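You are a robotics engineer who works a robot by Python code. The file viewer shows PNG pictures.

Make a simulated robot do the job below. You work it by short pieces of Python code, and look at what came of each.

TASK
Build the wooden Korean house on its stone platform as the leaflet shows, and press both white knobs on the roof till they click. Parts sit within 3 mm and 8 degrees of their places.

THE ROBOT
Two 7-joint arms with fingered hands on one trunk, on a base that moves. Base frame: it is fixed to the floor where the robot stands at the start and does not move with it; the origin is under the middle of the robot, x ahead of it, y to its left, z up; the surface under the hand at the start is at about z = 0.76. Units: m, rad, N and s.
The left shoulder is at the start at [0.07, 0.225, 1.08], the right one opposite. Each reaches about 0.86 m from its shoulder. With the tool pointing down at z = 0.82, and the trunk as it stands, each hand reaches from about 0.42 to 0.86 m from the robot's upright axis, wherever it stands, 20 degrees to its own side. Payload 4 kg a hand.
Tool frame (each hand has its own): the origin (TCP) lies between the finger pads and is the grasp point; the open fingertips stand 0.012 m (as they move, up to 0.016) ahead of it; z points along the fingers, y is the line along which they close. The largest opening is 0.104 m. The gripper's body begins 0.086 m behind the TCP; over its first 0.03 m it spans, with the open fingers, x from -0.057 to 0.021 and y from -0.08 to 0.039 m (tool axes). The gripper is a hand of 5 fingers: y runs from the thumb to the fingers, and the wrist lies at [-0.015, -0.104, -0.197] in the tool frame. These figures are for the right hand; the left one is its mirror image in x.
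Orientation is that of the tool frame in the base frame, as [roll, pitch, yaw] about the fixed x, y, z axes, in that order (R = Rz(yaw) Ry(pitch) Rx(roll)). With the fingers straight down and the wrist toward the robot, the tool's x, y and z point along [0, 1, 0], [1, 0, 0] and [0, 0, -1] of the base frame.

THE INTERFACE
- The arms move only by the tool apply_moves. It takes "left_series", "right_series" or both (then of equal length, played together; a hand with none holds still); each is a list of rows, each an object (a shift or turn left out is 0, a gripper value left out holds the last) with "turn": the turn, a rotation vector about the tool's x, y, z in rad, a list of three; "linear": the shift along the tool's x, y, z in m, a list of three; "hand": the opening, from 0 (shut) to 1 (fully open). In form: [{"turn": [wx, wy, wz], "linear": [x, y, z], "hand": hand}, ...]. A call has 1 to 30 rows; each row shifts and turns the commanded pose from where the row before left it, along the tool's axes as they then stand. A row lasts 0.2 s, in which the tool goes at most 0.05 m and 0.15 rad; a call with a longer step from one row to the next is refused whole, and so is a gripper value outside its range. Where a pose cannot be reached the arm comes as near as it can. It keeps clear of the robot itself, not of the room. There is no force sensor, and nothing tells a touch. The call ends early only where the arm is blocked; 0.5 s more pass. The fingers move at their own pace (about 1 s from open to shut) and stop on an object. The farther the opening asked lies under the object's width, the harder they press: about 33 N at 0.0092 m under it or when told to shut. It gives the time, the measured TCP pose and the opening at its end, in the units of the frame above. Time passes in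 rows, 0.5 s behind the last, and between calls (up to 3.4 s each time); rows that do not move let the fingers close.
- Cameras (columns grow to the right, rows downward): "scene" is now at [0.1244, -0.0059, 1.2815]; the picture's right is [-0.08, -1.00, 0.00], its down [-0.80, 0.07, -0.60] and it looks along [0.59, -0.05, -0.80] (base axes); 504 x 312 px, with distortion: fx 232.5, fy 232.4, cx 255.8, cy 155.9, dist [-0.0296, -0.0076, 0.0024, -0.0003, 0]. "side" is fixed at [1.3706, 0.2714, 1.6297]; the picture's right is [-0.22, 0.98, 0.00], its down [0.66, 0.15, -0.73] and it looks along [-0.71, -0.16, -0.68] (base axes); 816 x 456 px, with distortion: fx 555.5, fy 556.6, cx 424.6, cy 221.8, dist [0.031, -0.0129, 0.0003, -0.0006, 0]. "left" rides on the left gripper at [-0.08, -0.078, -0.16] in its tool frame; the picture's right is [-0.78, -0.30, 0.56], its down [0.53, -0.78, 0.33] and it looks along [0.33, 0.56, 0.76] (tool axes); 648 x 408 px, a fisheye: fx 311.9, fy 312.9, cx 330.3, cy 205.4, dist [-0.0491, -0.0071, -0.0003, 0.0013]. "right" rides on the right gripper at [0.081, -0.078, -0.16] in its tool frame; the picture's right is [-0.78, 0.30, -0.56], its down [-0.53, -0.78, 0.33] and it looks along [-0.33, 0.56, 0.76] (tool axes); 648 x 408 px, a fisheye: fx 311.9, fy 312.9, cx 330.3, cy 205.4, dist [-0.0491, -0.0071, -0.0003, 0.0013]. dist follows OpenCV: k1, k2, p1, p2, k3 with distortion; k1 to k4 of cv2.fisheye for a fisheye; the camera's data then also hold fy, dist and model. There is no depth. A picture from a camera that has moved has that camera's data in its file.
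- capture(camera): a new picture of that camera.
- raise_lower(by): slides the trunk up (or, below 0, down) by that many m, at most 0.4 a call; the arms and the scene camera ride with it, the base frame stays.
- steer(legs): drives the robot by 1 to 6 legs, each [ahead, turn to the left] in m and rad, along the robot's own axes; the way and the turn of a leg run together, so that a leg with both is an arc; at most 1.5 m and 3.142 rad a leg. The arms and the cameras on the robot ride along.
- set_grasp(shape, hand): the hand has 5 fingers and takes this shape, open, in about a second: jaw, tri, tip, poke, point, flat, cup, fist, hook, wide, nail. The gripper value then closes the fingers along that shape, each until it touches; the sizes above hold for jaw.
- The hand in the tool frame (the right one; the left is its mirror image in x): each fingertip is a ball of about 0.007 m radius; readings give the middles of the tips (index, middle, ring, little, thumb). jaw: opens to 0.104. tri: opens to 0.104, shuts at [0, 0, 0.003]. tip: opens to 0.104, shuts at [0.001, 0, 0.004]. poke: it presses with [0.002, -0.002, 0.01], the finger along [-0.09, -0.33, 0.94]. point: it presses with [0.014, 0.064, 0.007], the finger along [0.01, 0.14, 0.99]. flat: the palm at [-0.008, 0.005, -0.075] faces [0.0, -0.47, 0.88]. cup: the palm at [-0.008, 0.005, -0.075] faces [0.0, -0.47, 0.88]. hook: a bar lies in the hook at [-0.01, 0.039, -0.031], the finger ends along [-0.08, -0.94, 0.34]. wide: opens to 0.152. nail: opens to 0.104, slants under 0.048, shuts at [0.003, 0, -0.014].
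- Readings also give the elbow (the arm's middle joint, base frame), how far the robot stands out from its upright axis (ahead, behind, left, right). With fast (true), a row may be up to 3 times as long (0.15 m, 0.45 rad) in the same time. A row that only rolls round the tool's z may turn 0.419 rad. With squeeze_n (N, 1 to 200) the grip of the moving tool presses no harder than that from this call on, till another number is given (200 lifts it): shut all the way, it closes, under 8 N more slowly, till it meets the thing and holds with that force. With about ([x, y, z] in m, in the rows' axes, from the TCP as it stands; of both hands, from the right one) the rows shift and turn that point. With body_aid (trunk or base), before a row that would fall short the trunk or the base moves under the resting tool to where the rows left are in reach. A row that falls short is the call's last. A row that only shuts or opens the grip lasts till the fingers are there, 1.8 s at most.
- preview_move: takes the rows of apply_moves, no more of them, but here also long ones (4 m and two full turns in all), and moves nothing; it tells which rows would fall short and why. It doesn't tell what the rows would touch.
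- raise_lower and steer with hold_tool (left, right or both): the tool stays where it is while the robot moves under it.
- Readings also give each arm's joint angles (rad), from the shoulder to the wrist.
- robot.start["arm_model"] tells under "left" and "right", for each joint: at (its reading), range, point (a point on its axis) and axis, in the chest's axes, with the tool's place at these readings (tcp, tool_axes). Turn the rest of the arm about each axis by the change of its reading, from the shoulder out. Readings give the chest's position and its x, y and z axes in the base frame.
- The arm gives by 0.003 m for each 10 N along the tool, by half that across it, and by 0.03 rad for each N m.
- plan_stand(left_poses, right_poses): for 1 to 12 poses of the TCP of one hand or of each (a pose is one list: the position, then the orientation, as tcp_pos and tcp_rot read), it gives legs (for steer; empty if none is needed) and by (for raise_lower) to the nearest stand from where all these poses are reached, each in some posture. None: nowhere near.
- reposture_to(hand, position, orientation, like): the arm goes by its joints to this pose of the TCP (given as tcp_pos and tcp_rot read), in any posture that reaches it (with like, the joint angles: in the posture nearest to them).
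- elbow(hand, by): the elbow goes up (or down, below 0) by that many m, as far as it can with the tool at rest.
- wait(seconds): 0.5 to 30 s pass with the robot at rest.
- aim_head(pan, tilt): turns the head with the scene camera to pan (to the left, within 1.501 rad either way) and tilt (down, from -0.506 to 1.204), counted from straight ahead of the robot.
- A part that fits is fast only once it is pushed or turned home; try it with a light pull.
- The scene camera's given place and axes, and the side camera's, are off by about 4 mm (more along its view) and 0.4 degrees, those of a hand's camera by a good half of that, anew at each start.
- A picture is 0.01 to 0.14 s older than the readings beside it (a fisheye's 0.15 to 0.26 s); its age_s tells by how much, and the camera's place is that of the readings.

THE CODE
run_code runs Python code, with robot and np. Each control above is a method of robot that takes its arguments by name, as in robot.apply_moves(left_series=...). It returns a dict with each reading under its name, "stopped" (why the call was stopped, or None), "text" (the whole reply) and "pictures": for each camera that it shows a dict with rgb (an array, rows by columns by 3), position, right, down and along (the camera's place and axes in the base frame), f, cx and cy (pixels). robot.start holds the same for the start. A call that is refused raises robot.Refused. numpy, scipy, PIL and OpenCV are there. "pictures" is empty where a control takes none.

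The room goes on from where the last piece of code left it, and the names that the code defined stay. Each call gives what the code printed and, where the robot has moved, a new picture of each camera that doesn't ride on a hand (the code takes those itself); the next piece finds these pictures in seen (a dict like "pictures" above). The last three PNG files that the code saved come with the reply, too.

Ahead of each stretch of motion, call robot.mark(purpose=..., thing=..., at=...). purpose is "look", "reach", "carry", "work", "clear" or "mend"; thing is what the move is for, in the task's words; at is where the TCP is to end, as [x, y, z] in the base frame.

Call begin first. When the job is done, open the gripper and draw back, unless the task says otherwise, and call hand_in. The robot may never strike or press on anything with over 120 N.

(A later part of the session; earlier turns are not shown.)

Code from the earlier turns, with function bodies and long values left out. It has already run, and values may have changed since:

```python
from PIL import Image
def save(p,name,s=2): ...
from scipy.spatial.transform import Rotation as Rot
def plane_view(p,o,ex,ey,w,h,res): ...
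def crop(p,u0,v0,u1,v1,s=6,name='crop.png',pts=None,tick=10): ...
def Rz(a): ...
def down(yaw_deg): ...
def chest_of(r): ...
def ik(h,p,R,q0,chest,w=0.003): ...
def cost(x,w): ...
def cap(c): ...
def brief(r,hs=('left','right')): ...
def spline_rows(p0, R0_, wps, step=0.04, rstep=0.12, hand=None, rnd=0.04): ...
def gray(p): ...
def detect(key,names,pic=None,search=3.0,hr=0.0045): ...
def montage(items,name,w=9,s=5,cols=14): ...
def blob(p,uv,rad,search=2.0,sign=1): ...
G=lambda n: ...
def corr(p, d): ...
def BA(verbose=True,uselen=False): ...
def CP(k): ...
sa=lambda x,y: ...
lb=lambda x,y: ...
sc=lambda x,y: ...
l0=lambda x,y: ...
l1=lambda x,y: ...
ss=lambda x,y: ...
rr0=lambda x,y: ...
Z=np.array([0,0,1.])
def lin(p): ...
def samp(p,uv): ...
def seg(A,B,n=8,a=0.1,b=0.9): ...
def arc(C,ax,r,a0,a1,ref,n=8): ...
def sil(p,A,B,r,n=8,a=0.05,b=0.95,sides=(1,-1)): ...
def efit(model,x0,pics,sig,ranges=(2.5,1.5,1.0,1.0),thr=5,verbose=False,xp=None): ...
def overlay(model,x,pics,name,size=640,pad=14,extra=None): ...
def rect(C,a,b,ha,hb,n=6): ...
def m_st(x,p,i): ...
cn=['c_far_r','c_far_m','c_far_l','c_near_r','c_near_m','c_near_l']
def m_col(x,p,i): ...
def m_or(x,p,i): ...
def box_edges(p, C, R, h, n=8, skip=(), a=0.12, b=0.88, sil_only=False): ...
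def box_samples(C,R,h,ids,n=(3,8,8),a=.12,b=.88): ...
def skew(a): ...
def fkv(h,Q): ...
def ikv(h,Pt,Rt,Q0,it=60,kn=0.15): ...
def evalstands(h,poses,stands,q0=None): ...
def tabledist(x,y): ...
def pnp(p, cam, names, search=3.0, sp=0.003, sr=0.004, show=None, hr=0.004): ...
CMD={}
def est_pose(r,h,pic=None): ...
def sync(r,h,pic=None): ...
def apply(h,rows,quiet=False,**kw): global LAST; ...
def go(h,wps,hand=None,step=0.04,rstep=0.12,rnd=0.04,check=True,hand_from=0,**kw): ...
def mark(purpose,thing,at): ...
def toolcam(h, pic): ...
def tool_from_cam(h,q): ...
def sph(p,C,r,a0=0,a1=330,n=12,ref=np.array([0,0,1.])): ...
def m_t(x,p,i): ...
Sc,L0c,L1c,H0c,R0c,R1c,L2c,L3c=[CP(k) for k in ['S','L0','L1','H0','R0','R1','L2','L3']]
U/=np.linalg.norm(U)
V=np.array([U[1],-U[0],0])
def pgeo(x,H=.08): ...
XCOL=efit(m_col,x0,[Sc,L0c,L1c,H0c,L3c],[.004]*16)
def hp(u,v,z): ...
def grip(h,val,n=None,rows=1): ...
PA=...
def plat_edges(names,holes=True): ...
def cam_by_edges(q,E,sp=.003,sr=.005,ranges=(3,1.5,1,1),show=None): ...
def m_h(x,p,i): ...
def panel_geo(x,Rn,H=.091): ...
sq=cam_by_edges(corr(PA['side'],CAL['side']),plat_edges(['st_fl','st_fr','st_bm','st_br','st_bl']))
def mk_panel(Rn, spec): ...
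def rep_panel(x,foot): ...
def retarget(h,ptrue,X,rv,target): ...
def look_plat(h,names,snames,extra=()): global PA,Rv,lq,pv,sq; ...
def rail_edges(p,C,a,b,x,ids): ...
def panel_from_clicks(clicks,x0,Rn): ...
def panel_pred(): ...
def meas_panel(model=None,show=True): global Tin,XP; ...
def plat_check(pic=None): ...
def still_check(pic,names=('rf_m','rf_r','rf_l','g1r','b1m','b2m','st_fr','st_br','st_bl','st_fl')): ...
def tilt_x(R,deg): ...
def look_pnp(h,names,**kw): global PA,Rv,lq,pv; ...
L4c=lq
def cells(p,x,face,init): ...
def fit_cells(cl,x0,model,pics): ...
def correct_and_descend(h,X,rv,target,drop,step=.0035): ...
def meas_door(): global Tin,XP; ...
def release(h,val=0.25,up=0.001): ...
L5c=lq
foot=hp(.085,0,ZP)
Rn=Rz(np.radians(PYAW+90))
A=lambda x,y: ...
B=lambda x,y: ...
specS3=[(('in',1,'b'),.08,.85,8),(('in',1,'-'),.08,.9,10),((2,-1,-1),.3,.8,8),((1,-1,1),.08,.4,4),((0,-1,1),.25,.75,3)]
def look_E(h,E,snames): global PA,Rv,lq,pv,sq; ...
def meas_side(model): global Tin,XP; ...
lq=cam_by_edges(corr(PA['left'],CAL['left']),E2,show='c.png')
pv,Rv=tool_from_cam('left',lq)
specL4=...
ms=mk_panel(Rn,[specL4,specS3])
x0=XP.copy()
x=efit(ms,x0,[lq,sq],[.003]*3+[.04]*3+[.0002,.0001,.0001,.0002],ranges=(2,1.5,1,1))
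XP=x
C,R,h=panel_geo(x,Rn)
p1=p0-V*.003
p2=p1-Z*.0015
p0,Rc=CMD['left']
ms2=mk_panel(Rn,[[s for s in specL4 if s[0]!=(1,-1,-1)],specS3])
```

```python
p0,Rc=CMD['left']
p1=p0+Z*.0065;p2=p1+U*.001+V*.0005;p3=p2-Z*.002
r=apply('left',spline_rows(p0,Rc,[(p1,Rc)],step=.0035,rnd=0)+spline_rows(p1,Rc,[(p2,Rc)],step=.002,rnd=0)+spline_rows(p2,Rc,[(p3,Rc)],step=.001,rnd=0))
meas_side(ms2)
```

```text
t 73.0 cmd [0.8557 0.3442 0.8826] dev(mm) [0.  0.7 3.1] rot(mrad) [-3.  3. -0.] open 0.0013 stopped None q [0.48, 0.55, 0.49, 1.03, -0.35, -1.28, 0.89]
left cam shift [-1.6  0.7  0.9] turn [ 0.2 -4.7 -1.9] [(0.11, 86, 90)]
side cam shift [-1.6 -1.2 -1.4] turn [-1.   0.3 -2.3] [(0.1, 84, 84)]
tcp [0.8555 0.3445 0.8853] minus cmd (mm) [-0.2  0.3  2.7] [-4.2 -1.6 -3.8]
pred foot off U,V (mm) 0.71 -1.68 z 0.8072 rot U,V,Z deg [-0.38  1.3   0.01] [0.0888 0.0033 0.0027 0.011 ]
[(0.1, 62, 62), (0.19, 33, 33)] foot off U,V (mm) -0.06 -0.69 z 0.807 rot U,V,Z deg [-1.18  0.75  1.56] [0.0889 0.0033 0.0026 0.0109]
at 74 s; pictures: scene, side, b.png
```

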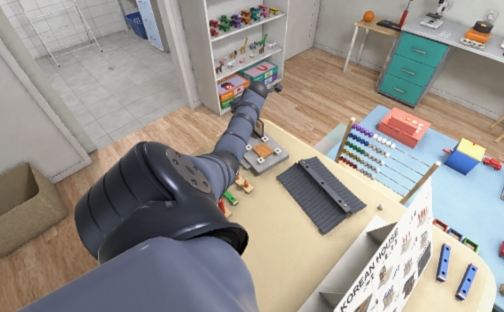

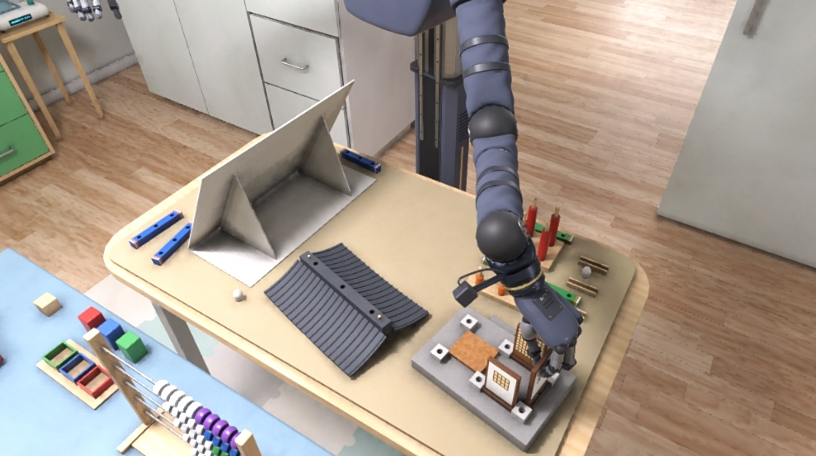

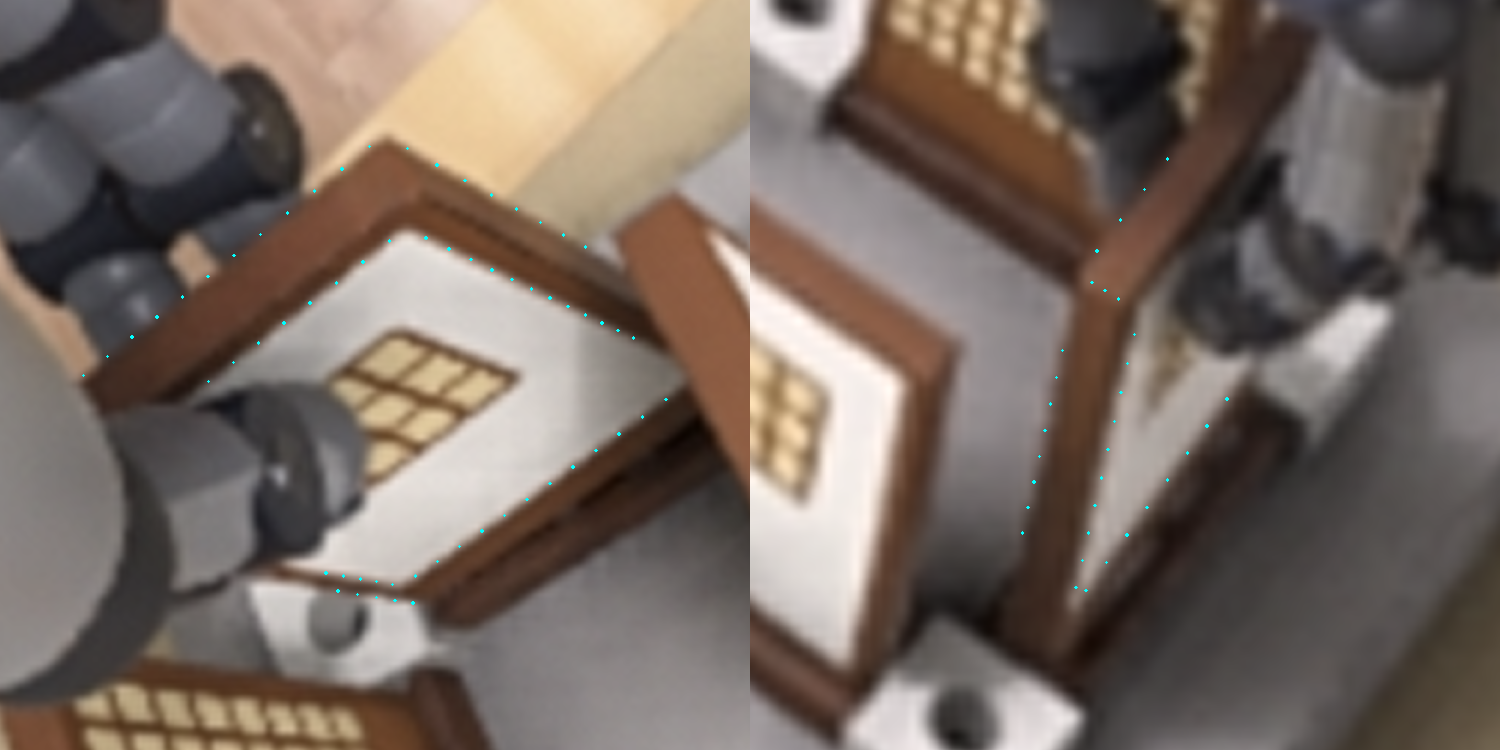

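```python
HIST=[(lq,sq,XP.copy())]
p0,Rc=CMD['left'];R2_=Rz(np.radians(-1.5))@Rc
p1=p0+Z*.003;p2=p1+U*.0005+V*.0003;p3=p2-Z*.002
r=apply('left',spline_rows(p0,Rc,[(p1,Rc)],step=.0035,rnd=0)+spline_rows(p1,Rc,[(p2,R2_)],step=.002,rstep=.015,rnd=0)+spline_rows(p2,R2_,[(p3,R2_)],step=.001,rnd=0))
meas_side(ms2);HIST.append((lq,sq,XP.copy()))
ims=[Image.fromarray(plane_view(p,hp(.11,-.04,.805),V,-U,900,500,0.0001)) for p,_,_ in HIST[-2:]]
M=Image.new('RGB',(900,1000))
for i,im in enumerate(ims): M.paste(im,(0,500*i))
M.save('a.png')
```

```text
t 79.8 cmd [0.8562 0.3445 0.8836] dev(mm) [-0.5  0.7  3. ] rot(mrad) [-1.  6.  1.] open 0.0033 stopped None q [0.48, 0.55, 0.49, 1.03, -0.34, -1.28, 0.86]
left cam shift [-2.5  0.2  0.9] turn [-0.  -4.6 -3.6] [(0.1, 85, 90)]
side cam shift [-1.9 -1.3 -1.9] turn [-1.3  0.9 -2. ] [(0.1, 84, 84)]
tcp [0.8553 0.3446 0.887 ] minus cmd (mm) [-0.9  0.1  3.4] [-3.6 -0.6 -1.8]
pred foot off U,V (mm) -0.12 -1.02 z 0.8087 rot U,V,Z deg [-1.13  0.74  0.18] [0.0889 0.0033 0.0026 0.0109]
[(0.09, 62, 62), (0.11, 33, 33)] foot off U,V (mm) -0.1 -2.79 z 0.8092 rot U,V,Z deg [ 0.1   0.94 -1.36] [0.089  0.0033 0.0025 0.0108]
at 80 s; pictures: scene, side, b.png, a.png
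```

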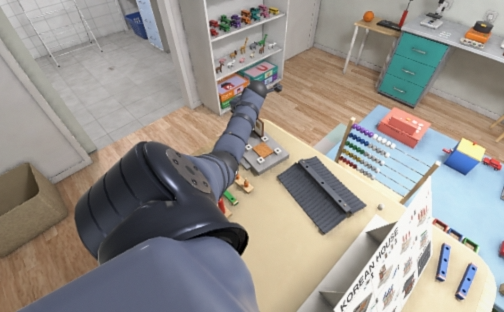

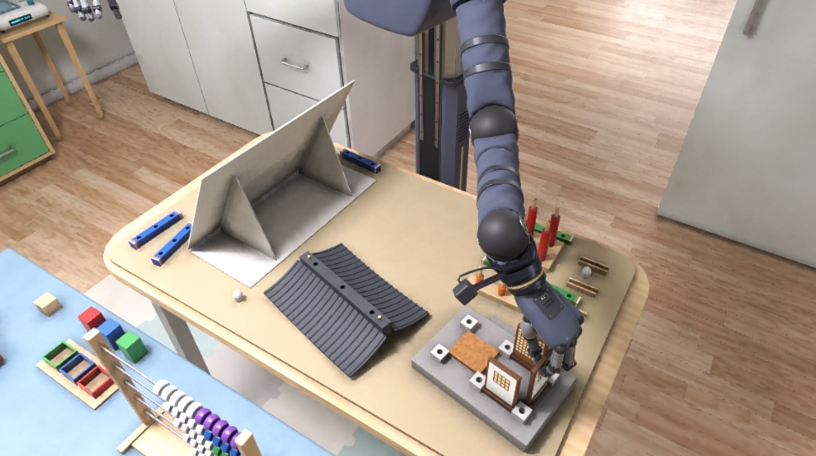

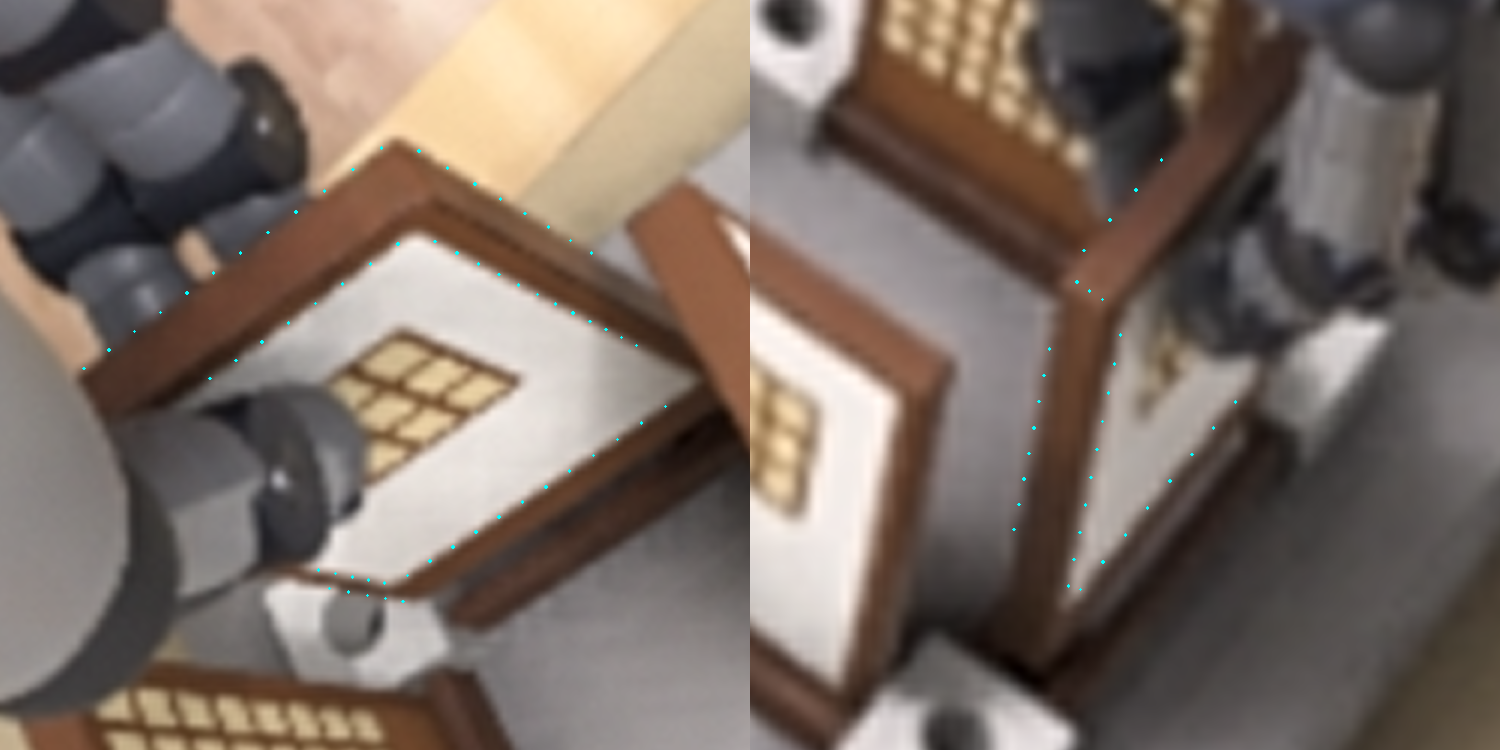

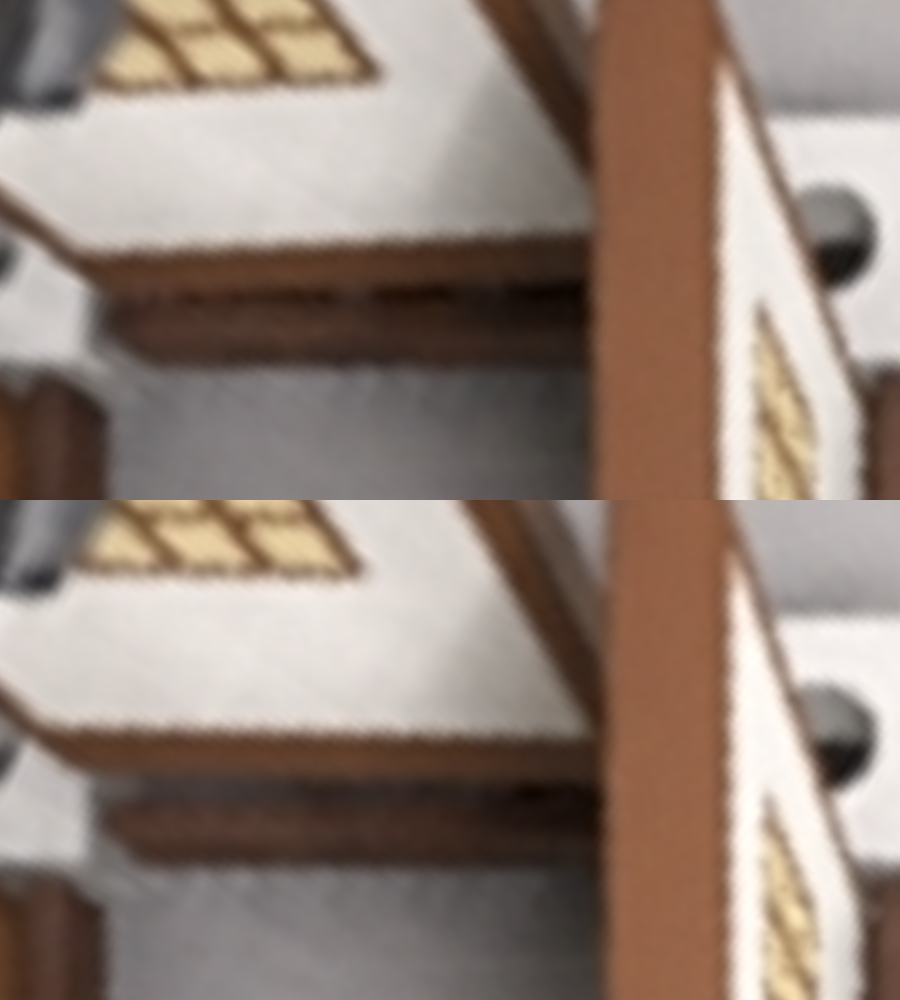

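```python
p0,Rc=CMD['left']
rv=-(V*np.radians(7.0)+Z*np.radians(1.0))
p2,R2_=retarget('left',pv,XP[:3],rv,hp(.085+.0024,0,.8080));p1=p2+Z*.004
rows=spline_rows(p0,Rc,[(p0+Z*.0025,Rc)],step=.003,rnd=0)+spline_rows(p0+Z*.0025,Rc,[(p1,R2_)],step=.004,rstep=.04,rnd=0)
r=apply('left',rows+spline_rows(p1,R2_,[(p1-Z*.002,R2_)],step=.001,rnd=0),squeeze_n=22)
meas_side(ms2);HIST.append((lq,sq,XP.copy()))
```

```text
t 81.7 cmd [0.8555 0.337  0.8838] dev(mm) [-0.7  0.6  2.6] rot(mrad) [-3.  4.  4.] open 0.0022 stopped None q [0.43, 0.51, 0.44, 1.1, -0.46, -1.26, 0.98]
left cam shift [-2.3 -0.8  0.6] turn [ 0.9 -5.1 -3.1] [(0.1, 83, 90)]
side cam shift [-2.4 -1.2 -1.6] turn [-1.2  0.3 -1.7] [(0.1, 84, 84)]
tcp [0.8541 0.3368 0.8872] minus cmd (mm) [-1.3 -0.1  3.5] [-3.2 -1.8  0.8]
pred foot off U,V (mm) 2.06 -0.21 z 0.8101 rot U,V,Z deg [ 0.14  7.99 -0.19] [0.089  0.0033 0.0025 0.0108]
[(0.1, 62, 62), (0.2, 33, 33)] foot off U,V (mm) 1.28 2.55 z 0.8099 rot U,V,Z deg [-2.06  7.82 -2.32] [0.089  0.0033 0.0025 0.0108]
at 82 s; pictures: scene, side, b.png
```

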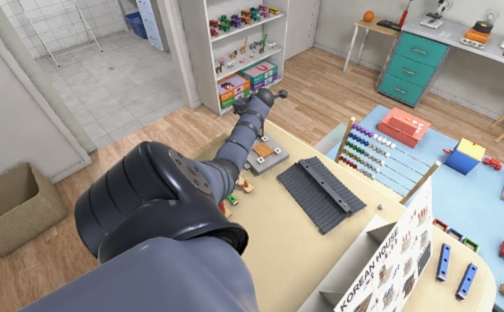

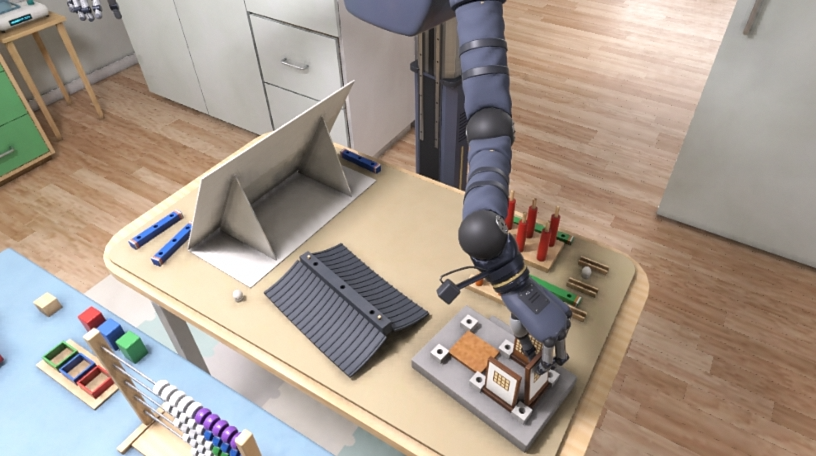

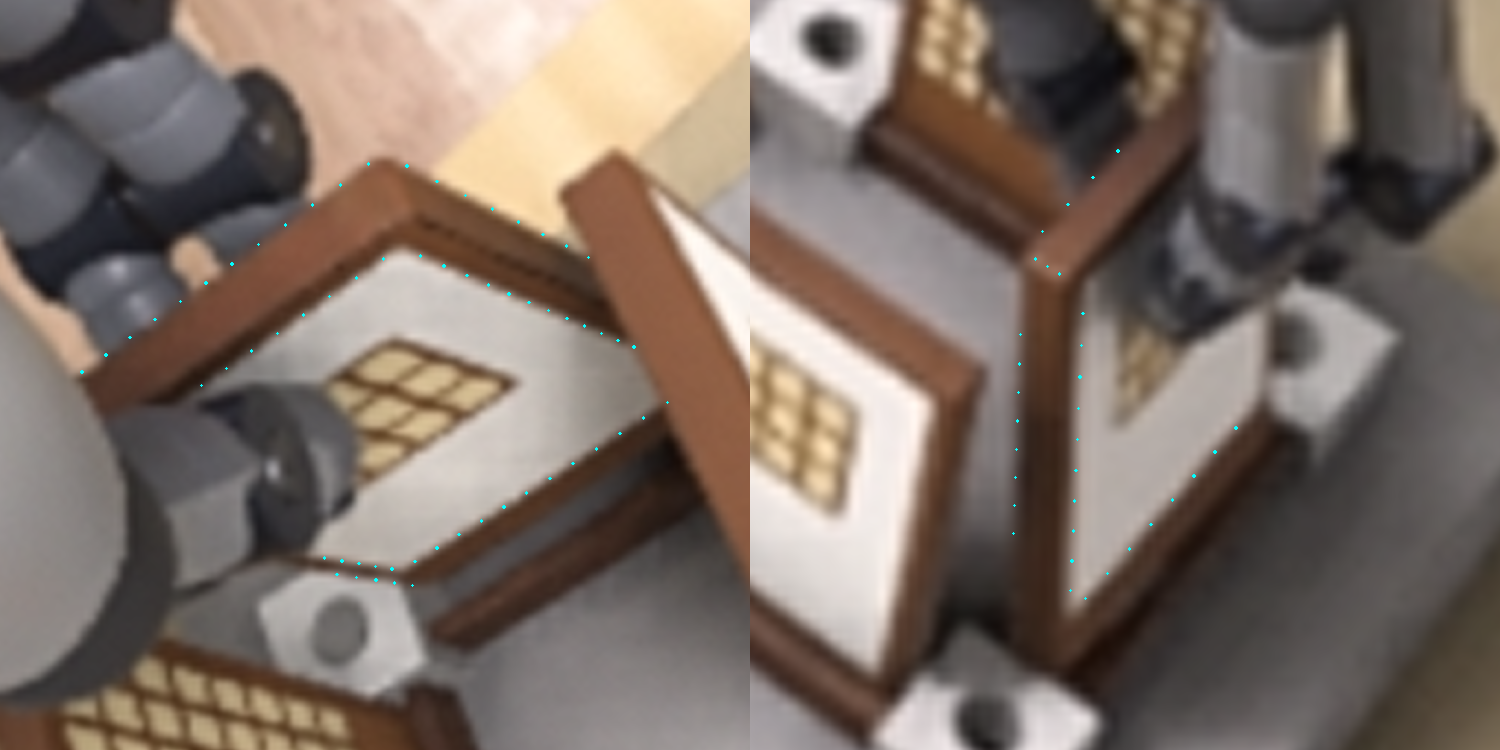

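```python
msL=mk_panel(Rn,[[s for s in specL4 if s[0]!=(1,-1,-1)]])
x=XP.copy()
for k in range(8):
    rr=robot.capture(camera='left');p=rr['pictures']['left'];q=dict(lq);q['rgb']=p['rgb'];[q.pop(n,None) for n in('g','lin','spl')]
    x=efit(msL,x,[q],[.003,.003,.0002]+[.04]*3+[.0001]*4,ranges=(3,2,1,1),xp=XP);print(rr['text'][:40].replace('\n',' '),efit.rms,end=' ');rep_panel(x,foot)
```

```text
taken [(0.09, 62, 62)] foot off U,V (mm) 1.38 2.57 z 0.8099 rot U,V,Z deg [-2.18  7.87 -2.14] [0.089  0.0033 0.0025 0.0108]
taken [(0.09, 62, 62)] foot off U,V (mm) 1.33 2.6 z 0.8099 rot U,V,Z deg [-2.17  7.84 -2.2 ] [0.089  0.0033 0.0025 0.0108]
taken [(0.1, 62, 62)] foot off U,V (mm) 1.38 2.59 z 0.8099 rot U,V,Z deg [-2.19  7.88 -2.14] [0.089  0.0033 0.0025 0.0108]
taken [(0.09, 62, 62)] foot off U,V (mm) 1.39 2.56 z 0.8099 rot U,V,Z deg [-2.16  7.88 -2.12] [0.089  0.0033 0.0025 0.0108]
taken [(0.1, 62, 62)] foot off U,V (mm) 1.37 2.56 z 0.8099 rot U,V,Z deg [-2.16  7.86 -2.15] [0.089  0.0033 0.0025 0.0108]
taken [(0.1, 62, 62)] foot off U,V (mm) 1.36 2.6 z 0.8099 rot U,V,Z deg [-2.18  7.87 -2.16] [0.089  0.0033 0.0025 0.0108]
taken [(0.09, 62, 62)] foot off U,V (mm) 1.33 2.62 z 0.8099 rot U,V,Z deg [-2.2   7.85 -2.16] [0.089  0.0033 0.0025 0.0108]
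taken [(0.09, 62, 62)] foot off U,V (mm) 1.35 2.62 z 0.8099 rot U,V,Z deg [-2.22  7.85 -2.15] [0.089  0.0033 0.0025 0.0108]
at 82 s; pictures: none, as the robot has not moved
```

```python
p0,Rc=CMD['left']
rv=U*np.radians(-2.0)+Z*np.radians(-2.2)
p2,R2_=retarget('left',pv,XP[:3],rv,hp(.085+.0024,0,.8078));p1=p2+Z*.003
r=apply('left',spline_rows(p0,Rc,[(p1,R2_)],step=.002,rstep=.02,rnd=0)+spline_rows(p1,R2_,[(p2,R2_)],step=.001,rnd=0))
meas_side(ms2);HIST.append((lq,sq,XP.copy()))
```

```text
t 83.5 cmd [0.8564 0.3377 0.8817] dev(mm) [0.3 0.9 2.8] rot(mrad) [-3. -1. -3.] open 0.0022 stopped None q [0.47, 0.52, 0.42, 1.04, -0.49, -1.28, 1.0]
left cam shift [-2.9  0.6  0. ] turn [ 0.9 -3.1 -3.8] [(0.11, 83, 90)]
side cam shift [-2.2 -1.2 -1.7] turn [-1.3  0.5 -1.9] [(0.1, 84, 84)]
tcp [0.8555 0.3376 0.8843] minus cmd (mm) [-0.9 -0.1  2.6] [-3.3 -5.1 -6.3]
pred foot off U,V (mm) 2.79 0.67 z 0.807 rot U,V,Z deg [-0.1   7.89 -0.66] [0.089  0.0033 0.0025 0.0108]
[(0.09, 55, 62), (0.11, 33, 33)] foot off U,V (mm) 2.82 0.82 z 0.8066 rot U,V,Z deg [-0.32  7.53 -0.39] [0.0889 0.0033 0.0025 0.0109]
at 84 s; pictures: scene, side, b.png
```

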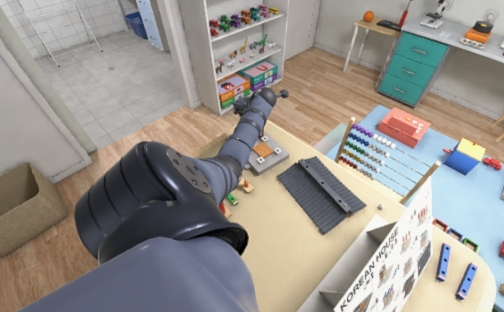

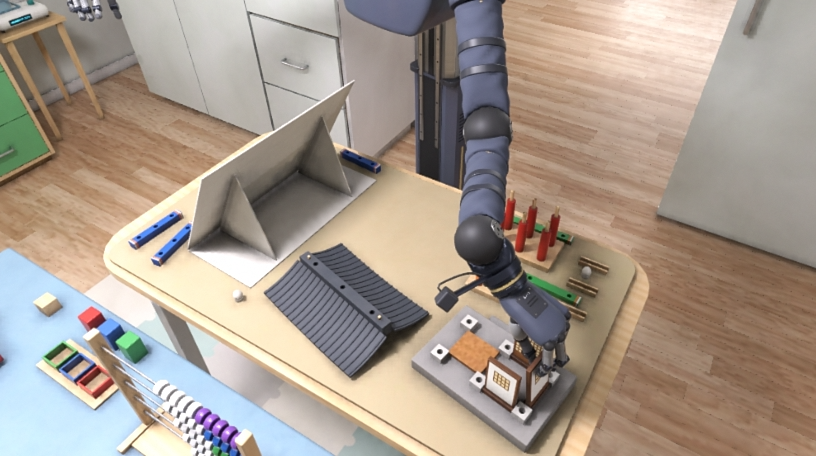

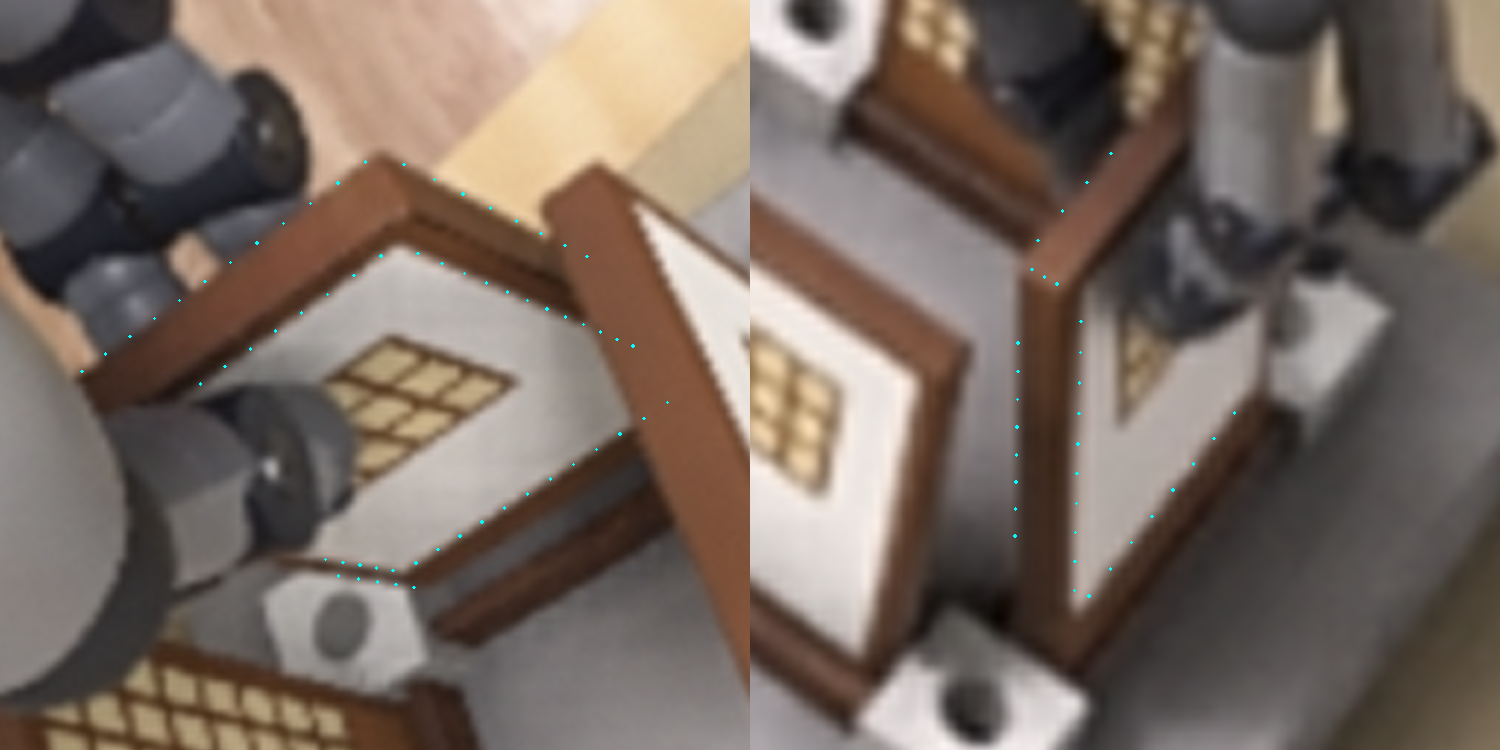

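```python
p0,Rc=CMD['left']
p1=p0-Z*.0015-U*.0003;p2=p1-U*.003-Z*.002-V*.0004;p3=p2-Z*.002
r=apply('left',spline_rows(p0,Rc,[(p1,Rc)],step=.0016,rnd=0)+spline_rows(p1,Rc,[(p2,Rc)],step=.001,rnd=0)+spline_rows(p2,Rc,[(p3,Rc)],step=.0011,rnd=0))
meas_side(ms2);HIST.append((lq,sq,XP.copy()))
```

```text
t 85.3 cmd [0.8545 0.335  0.8762] dev(mm) [0.1 0.3 2.9] rot(mrad) [-2. -0. -3.] open 0.0023 stopped None q [0.46, 0.51, 0.42, 1.04, -0.5, -1.27, 1.01]
left cam shift [-2.5 -0.2 -0.5] turn [-1.8 -2.5 -3.2] [(0.12, 84, 90)]
side cam shift [-2.  -1.6 -1.8] turn [-0.9  0.9 -2.1] [(0.1, 84, 84)]
tcp [0.8537 0.3343 0.8781] minus cmd (mm) [-0.8 -0.6  1.9] [-4.3 -3.  -6.7]
pred foot off U,V (mm) -1.09 0.66 z 0.8003 rot U,V,Z deg [-0.25  7.42 -0.41] [0.0889 0.0033 0.0025 0.0109]
[(0.1, 53, 62), (0.18, 33, 33)] foot off U,V (mm) 0.21 0.35 z 0.801 rot U,V,Z deg [-0.14  8.8   0.12] [0.0891 0.0033 0.0025 0.0107]
at 86 s; pictures: scene, side, b.png
```

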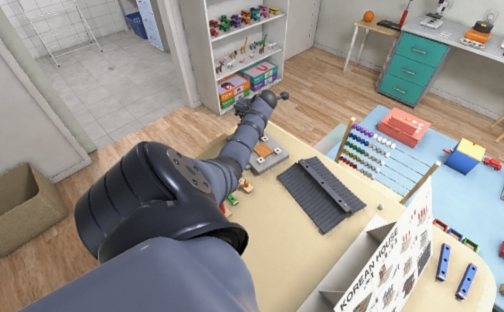

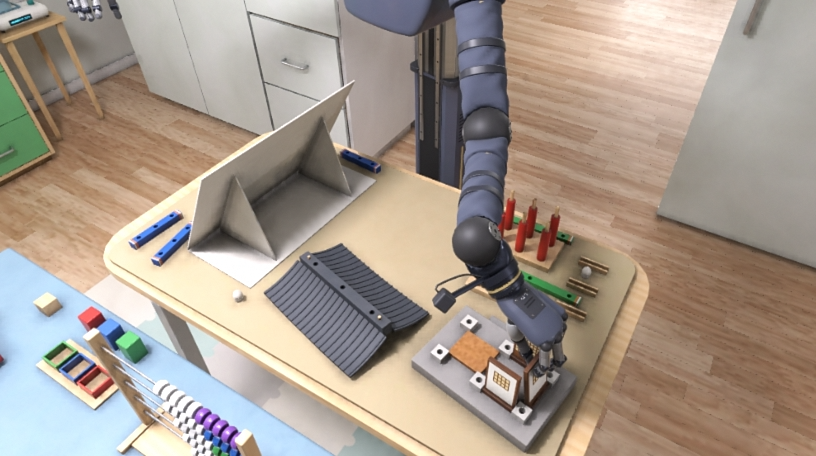

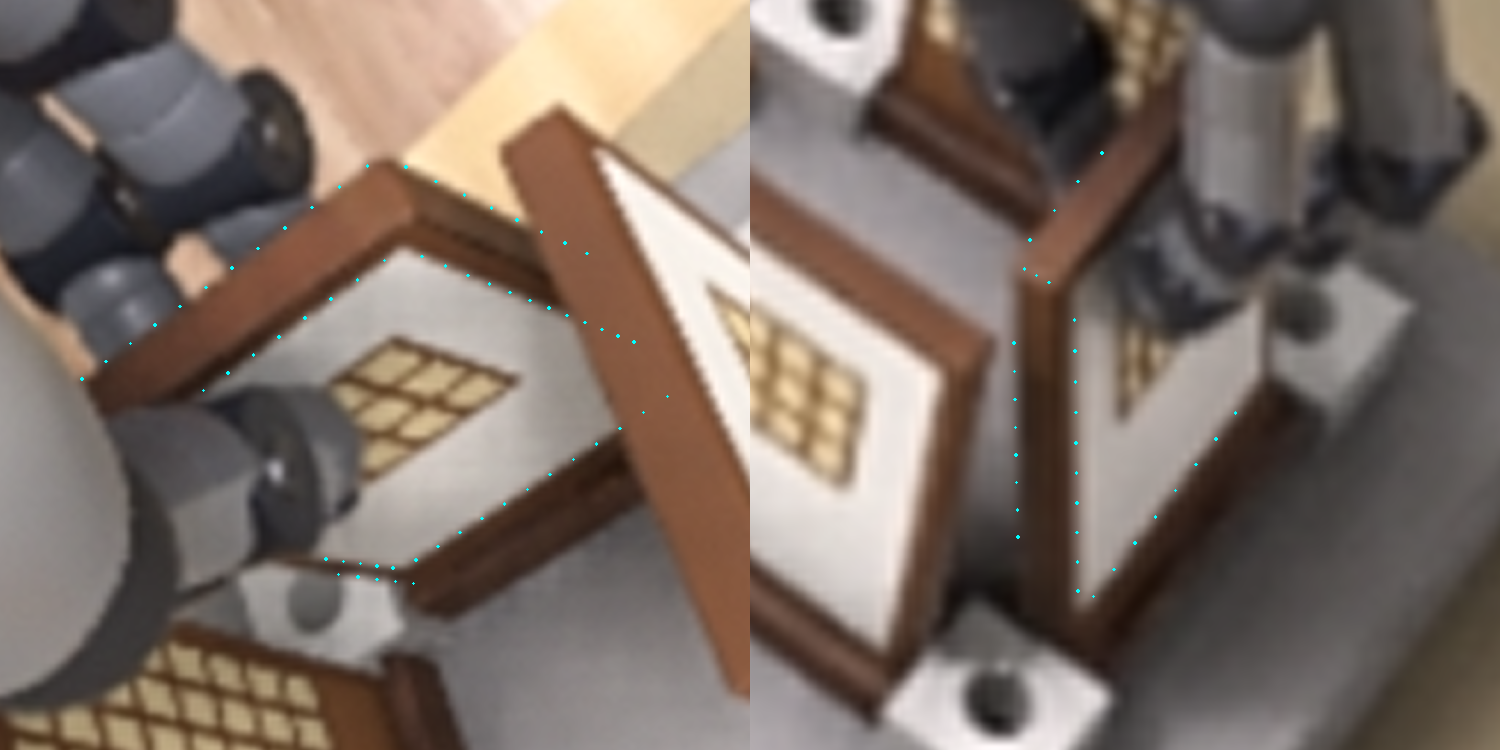

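```python
mark('carry','window wall panel',hp(.087,0,.872))
p0,Rc=CMD['left']
p1,R1_=retarget('left',pv,XP[:3],V*np.radians(7.8),XP[:3]+U*.0006-Z*.001);p2=p1-Z*.007
r=apply('left',spline_rows(p0,Rc,[(p1,R1_)],step=.003,rstep=.03,rnd=0)+spline_rows(p1,R1_,[(p2,R1_)],step=.0025,rnd=0))
meas_side(ms2)
```

```text
t 87.9 cmd [0.8597 0.3448 0.8689] dev(mm) [0.5 0.6 4.5] rot(mrad) [-6.  1.  3.] open 0.0025 stopped None q [0.55, 0.56, 0.47, 0.9, -0.4, -1.26, 0.92]
left cam shift [-2.2  0.2  0.2] turn [-0.5 -4.5 -3.7] [(0.11, 85, 90)]
side cam shift [-1.9 -0.9 -1.7] turn [-1.6  1.1 -1.8] [(0.1, 80, 84)]
tcp [0.8589 0.3445 0.873 ] minus cmd (mm) [-0.9 -0.3  4.1] [-6.2 -4.  -0. ]
pred foot off U,V (mm) 0.96 0.19 z 0.7952 rot U,V,Z deg [-0.18  0.94  0.48] [0.0891 0.0033 0.0025 0.0107]
[(0.1, 55, 62), (0.2, 33, 33)] foot off U,V (mm) 0.19 -0.13 z 0.7952 rot U,V,Z deg [-0.4   0.06  0.94] [0.089  0.0033 0.0025 0.0108]
at 88 s; pictures: scene, side, b.png
```

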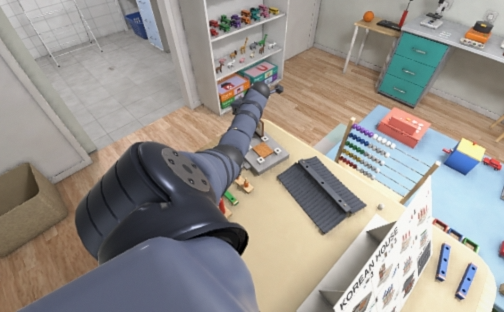

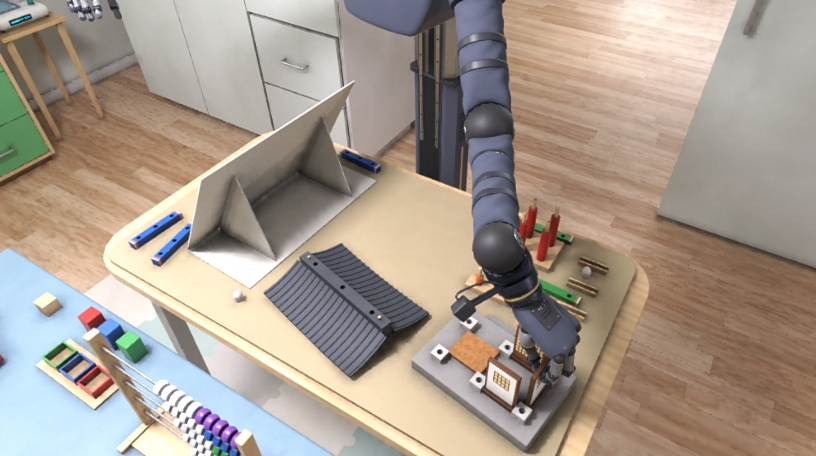

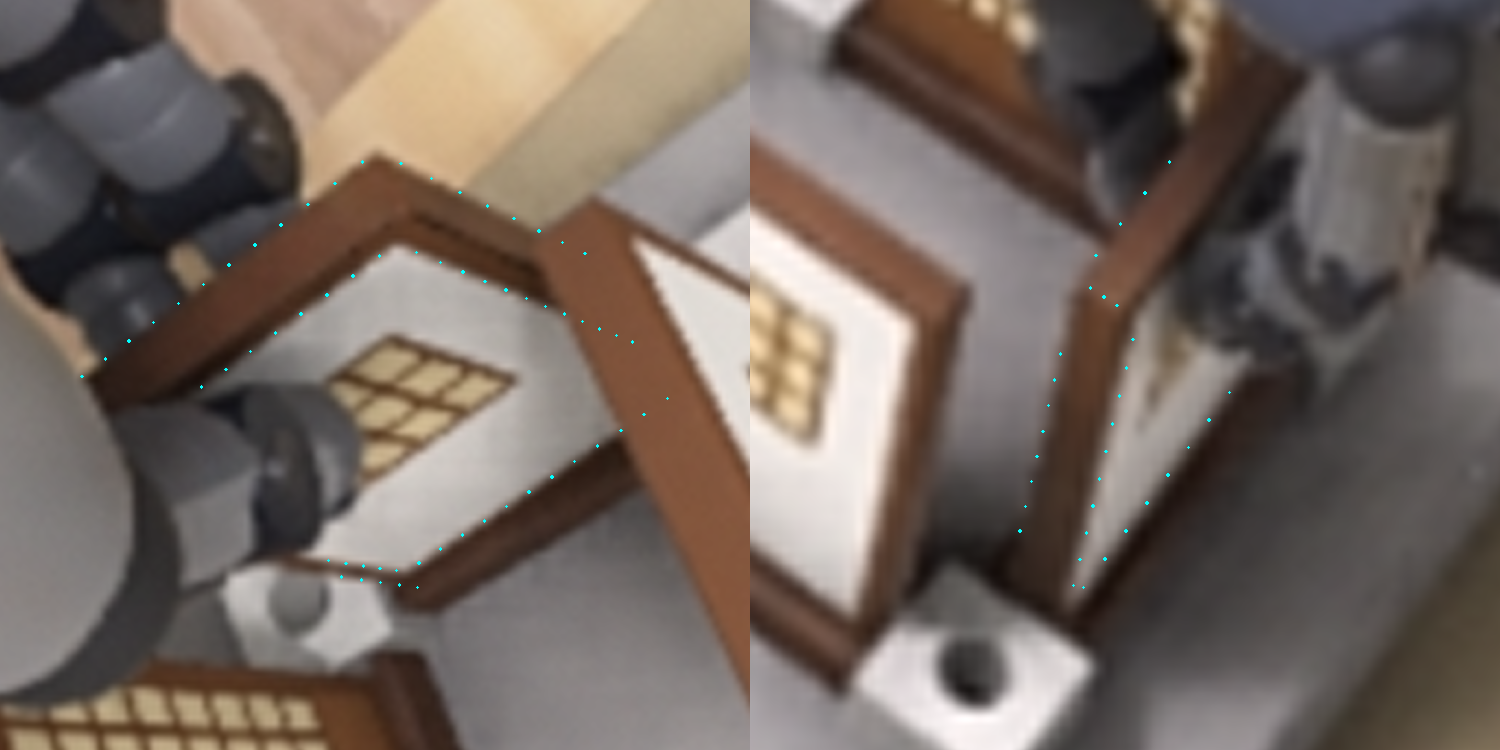

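```python
XCOL=efit(m_col,XCOL,[Sc,L0c,L1c,L4c,L5c],[.002]*16);print('cols',XCOL.round(4),efit.rms)
COL={n:XCOL[4+2*k:6+2*k].copy() for k,n in enumerate(cn)};ZCT=XCOL[1]
mark('clear','window wall panel',CMD['left'][0]+Z*.04)
r=release('left',0.23)
Rg=tilt_x(down(-12),-4)
pgC=np.r_[COL['c_far_l'],ZCT+.0075+.0035]
mark('reach','red post',pgC)
p0,Rc=CMD['left']
def slow_end(h,wps,end,drop=.012,step=.04,hand=None,**kw):
    # flowing path through wps that ends in a slow straight descent of `drop` onto end
    rows=spline_rows(*CMD[h],wps+[(end[0]+Z*drop,end[1])],step=step,rnd=.02)+spline_rows(end[0]+Z*drop,end[1],[end],step=.005,rnd=0)
    if hand is not None:
        for w in rows: w['hand']=float(hand)
    t=robot.preview_move(**{h+'_series':rows[:30]})['text'];assert 'every row is in reach' in t,t
    return apply(h,rows,**kw)
r=slow_end('left',[(p0+Z*.05,Rc),(pgC+Z*.075+np.array([.03,0,0]),Rg)],(pgC+Z*.032,Rg))
look_pnp('left',G('g1')+['st_fl','st_fm','st_fr'])
print(still_check(PA['side'],('rf_m','rf_r','rf_l','g1r','b1m','b2m','b3m','st_fr','st_br','st_bl','st_fl')))
save(PA['left'],'a.png');crop(PA['side'],420,200,640,450,s=5,name='b.png',tick=20)
```

```text
cols [0.7813 0.8608 0.0095 0.0039 0.4931 0.2384 0.5091 0.2857 0.525  0.3332
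 0.4456 0.2543 0.4617 0.3018 0.4777 0.3492] [(0.2, 175, 186), (0.2, 176, 186), (0.2, 183, 186), (0.3, 155, 186), (0.23, 178, 186)]
t 89.0 cmd [0.8597 0.3448 0.8699] dev(mm) [-0.5 -0.   2. ] rot(mrad) [-7.  3.  3.] open 0.0219 stopped None q [0.55, 0.56, 0.47, 0.9, -0.4, -1.26, 0.92]
t 92.7 cmd [0.525  0.3332 0.9038] dev(mm) [0.1 0.7 3. ] rot(mrad) [-7. -0.  6.] open 0.0232 stopped None q [-0.66, 0.13, 1.16, 2.11, 1.04, -1.22, -0.54]
left n=6/6 rms 0.10 shift(mm) [-3.2 -0.1  0.6] turn(mrad) [ 1.1 -1.  -2.2] bad []
tcp [0.5236 0.3327 0.9065] minus cmd (mm) [-1.4 -0.6  2.7] [-5.4  0.5  2.5]
{'rf_m': [-0.28, 1.11], 'rf_r': [-0.34, 1.03], 'rf_l': [-0.06, 1.09], 'g1r': [-0.12, 0.71], 'b1m': [-0.73, 1.71], 'b2m': [-0.81, 1.83], 'b3m': [-3.2, 5.88], 'st_fr': [0.09, 0.97], 'st_br': [0.14, 1.29], 'st_bl': [0.45, 1.18], 'st_fl': [1.02, 1.57]}
at 93 s; pictures: scene, side, a.png, b.png
```

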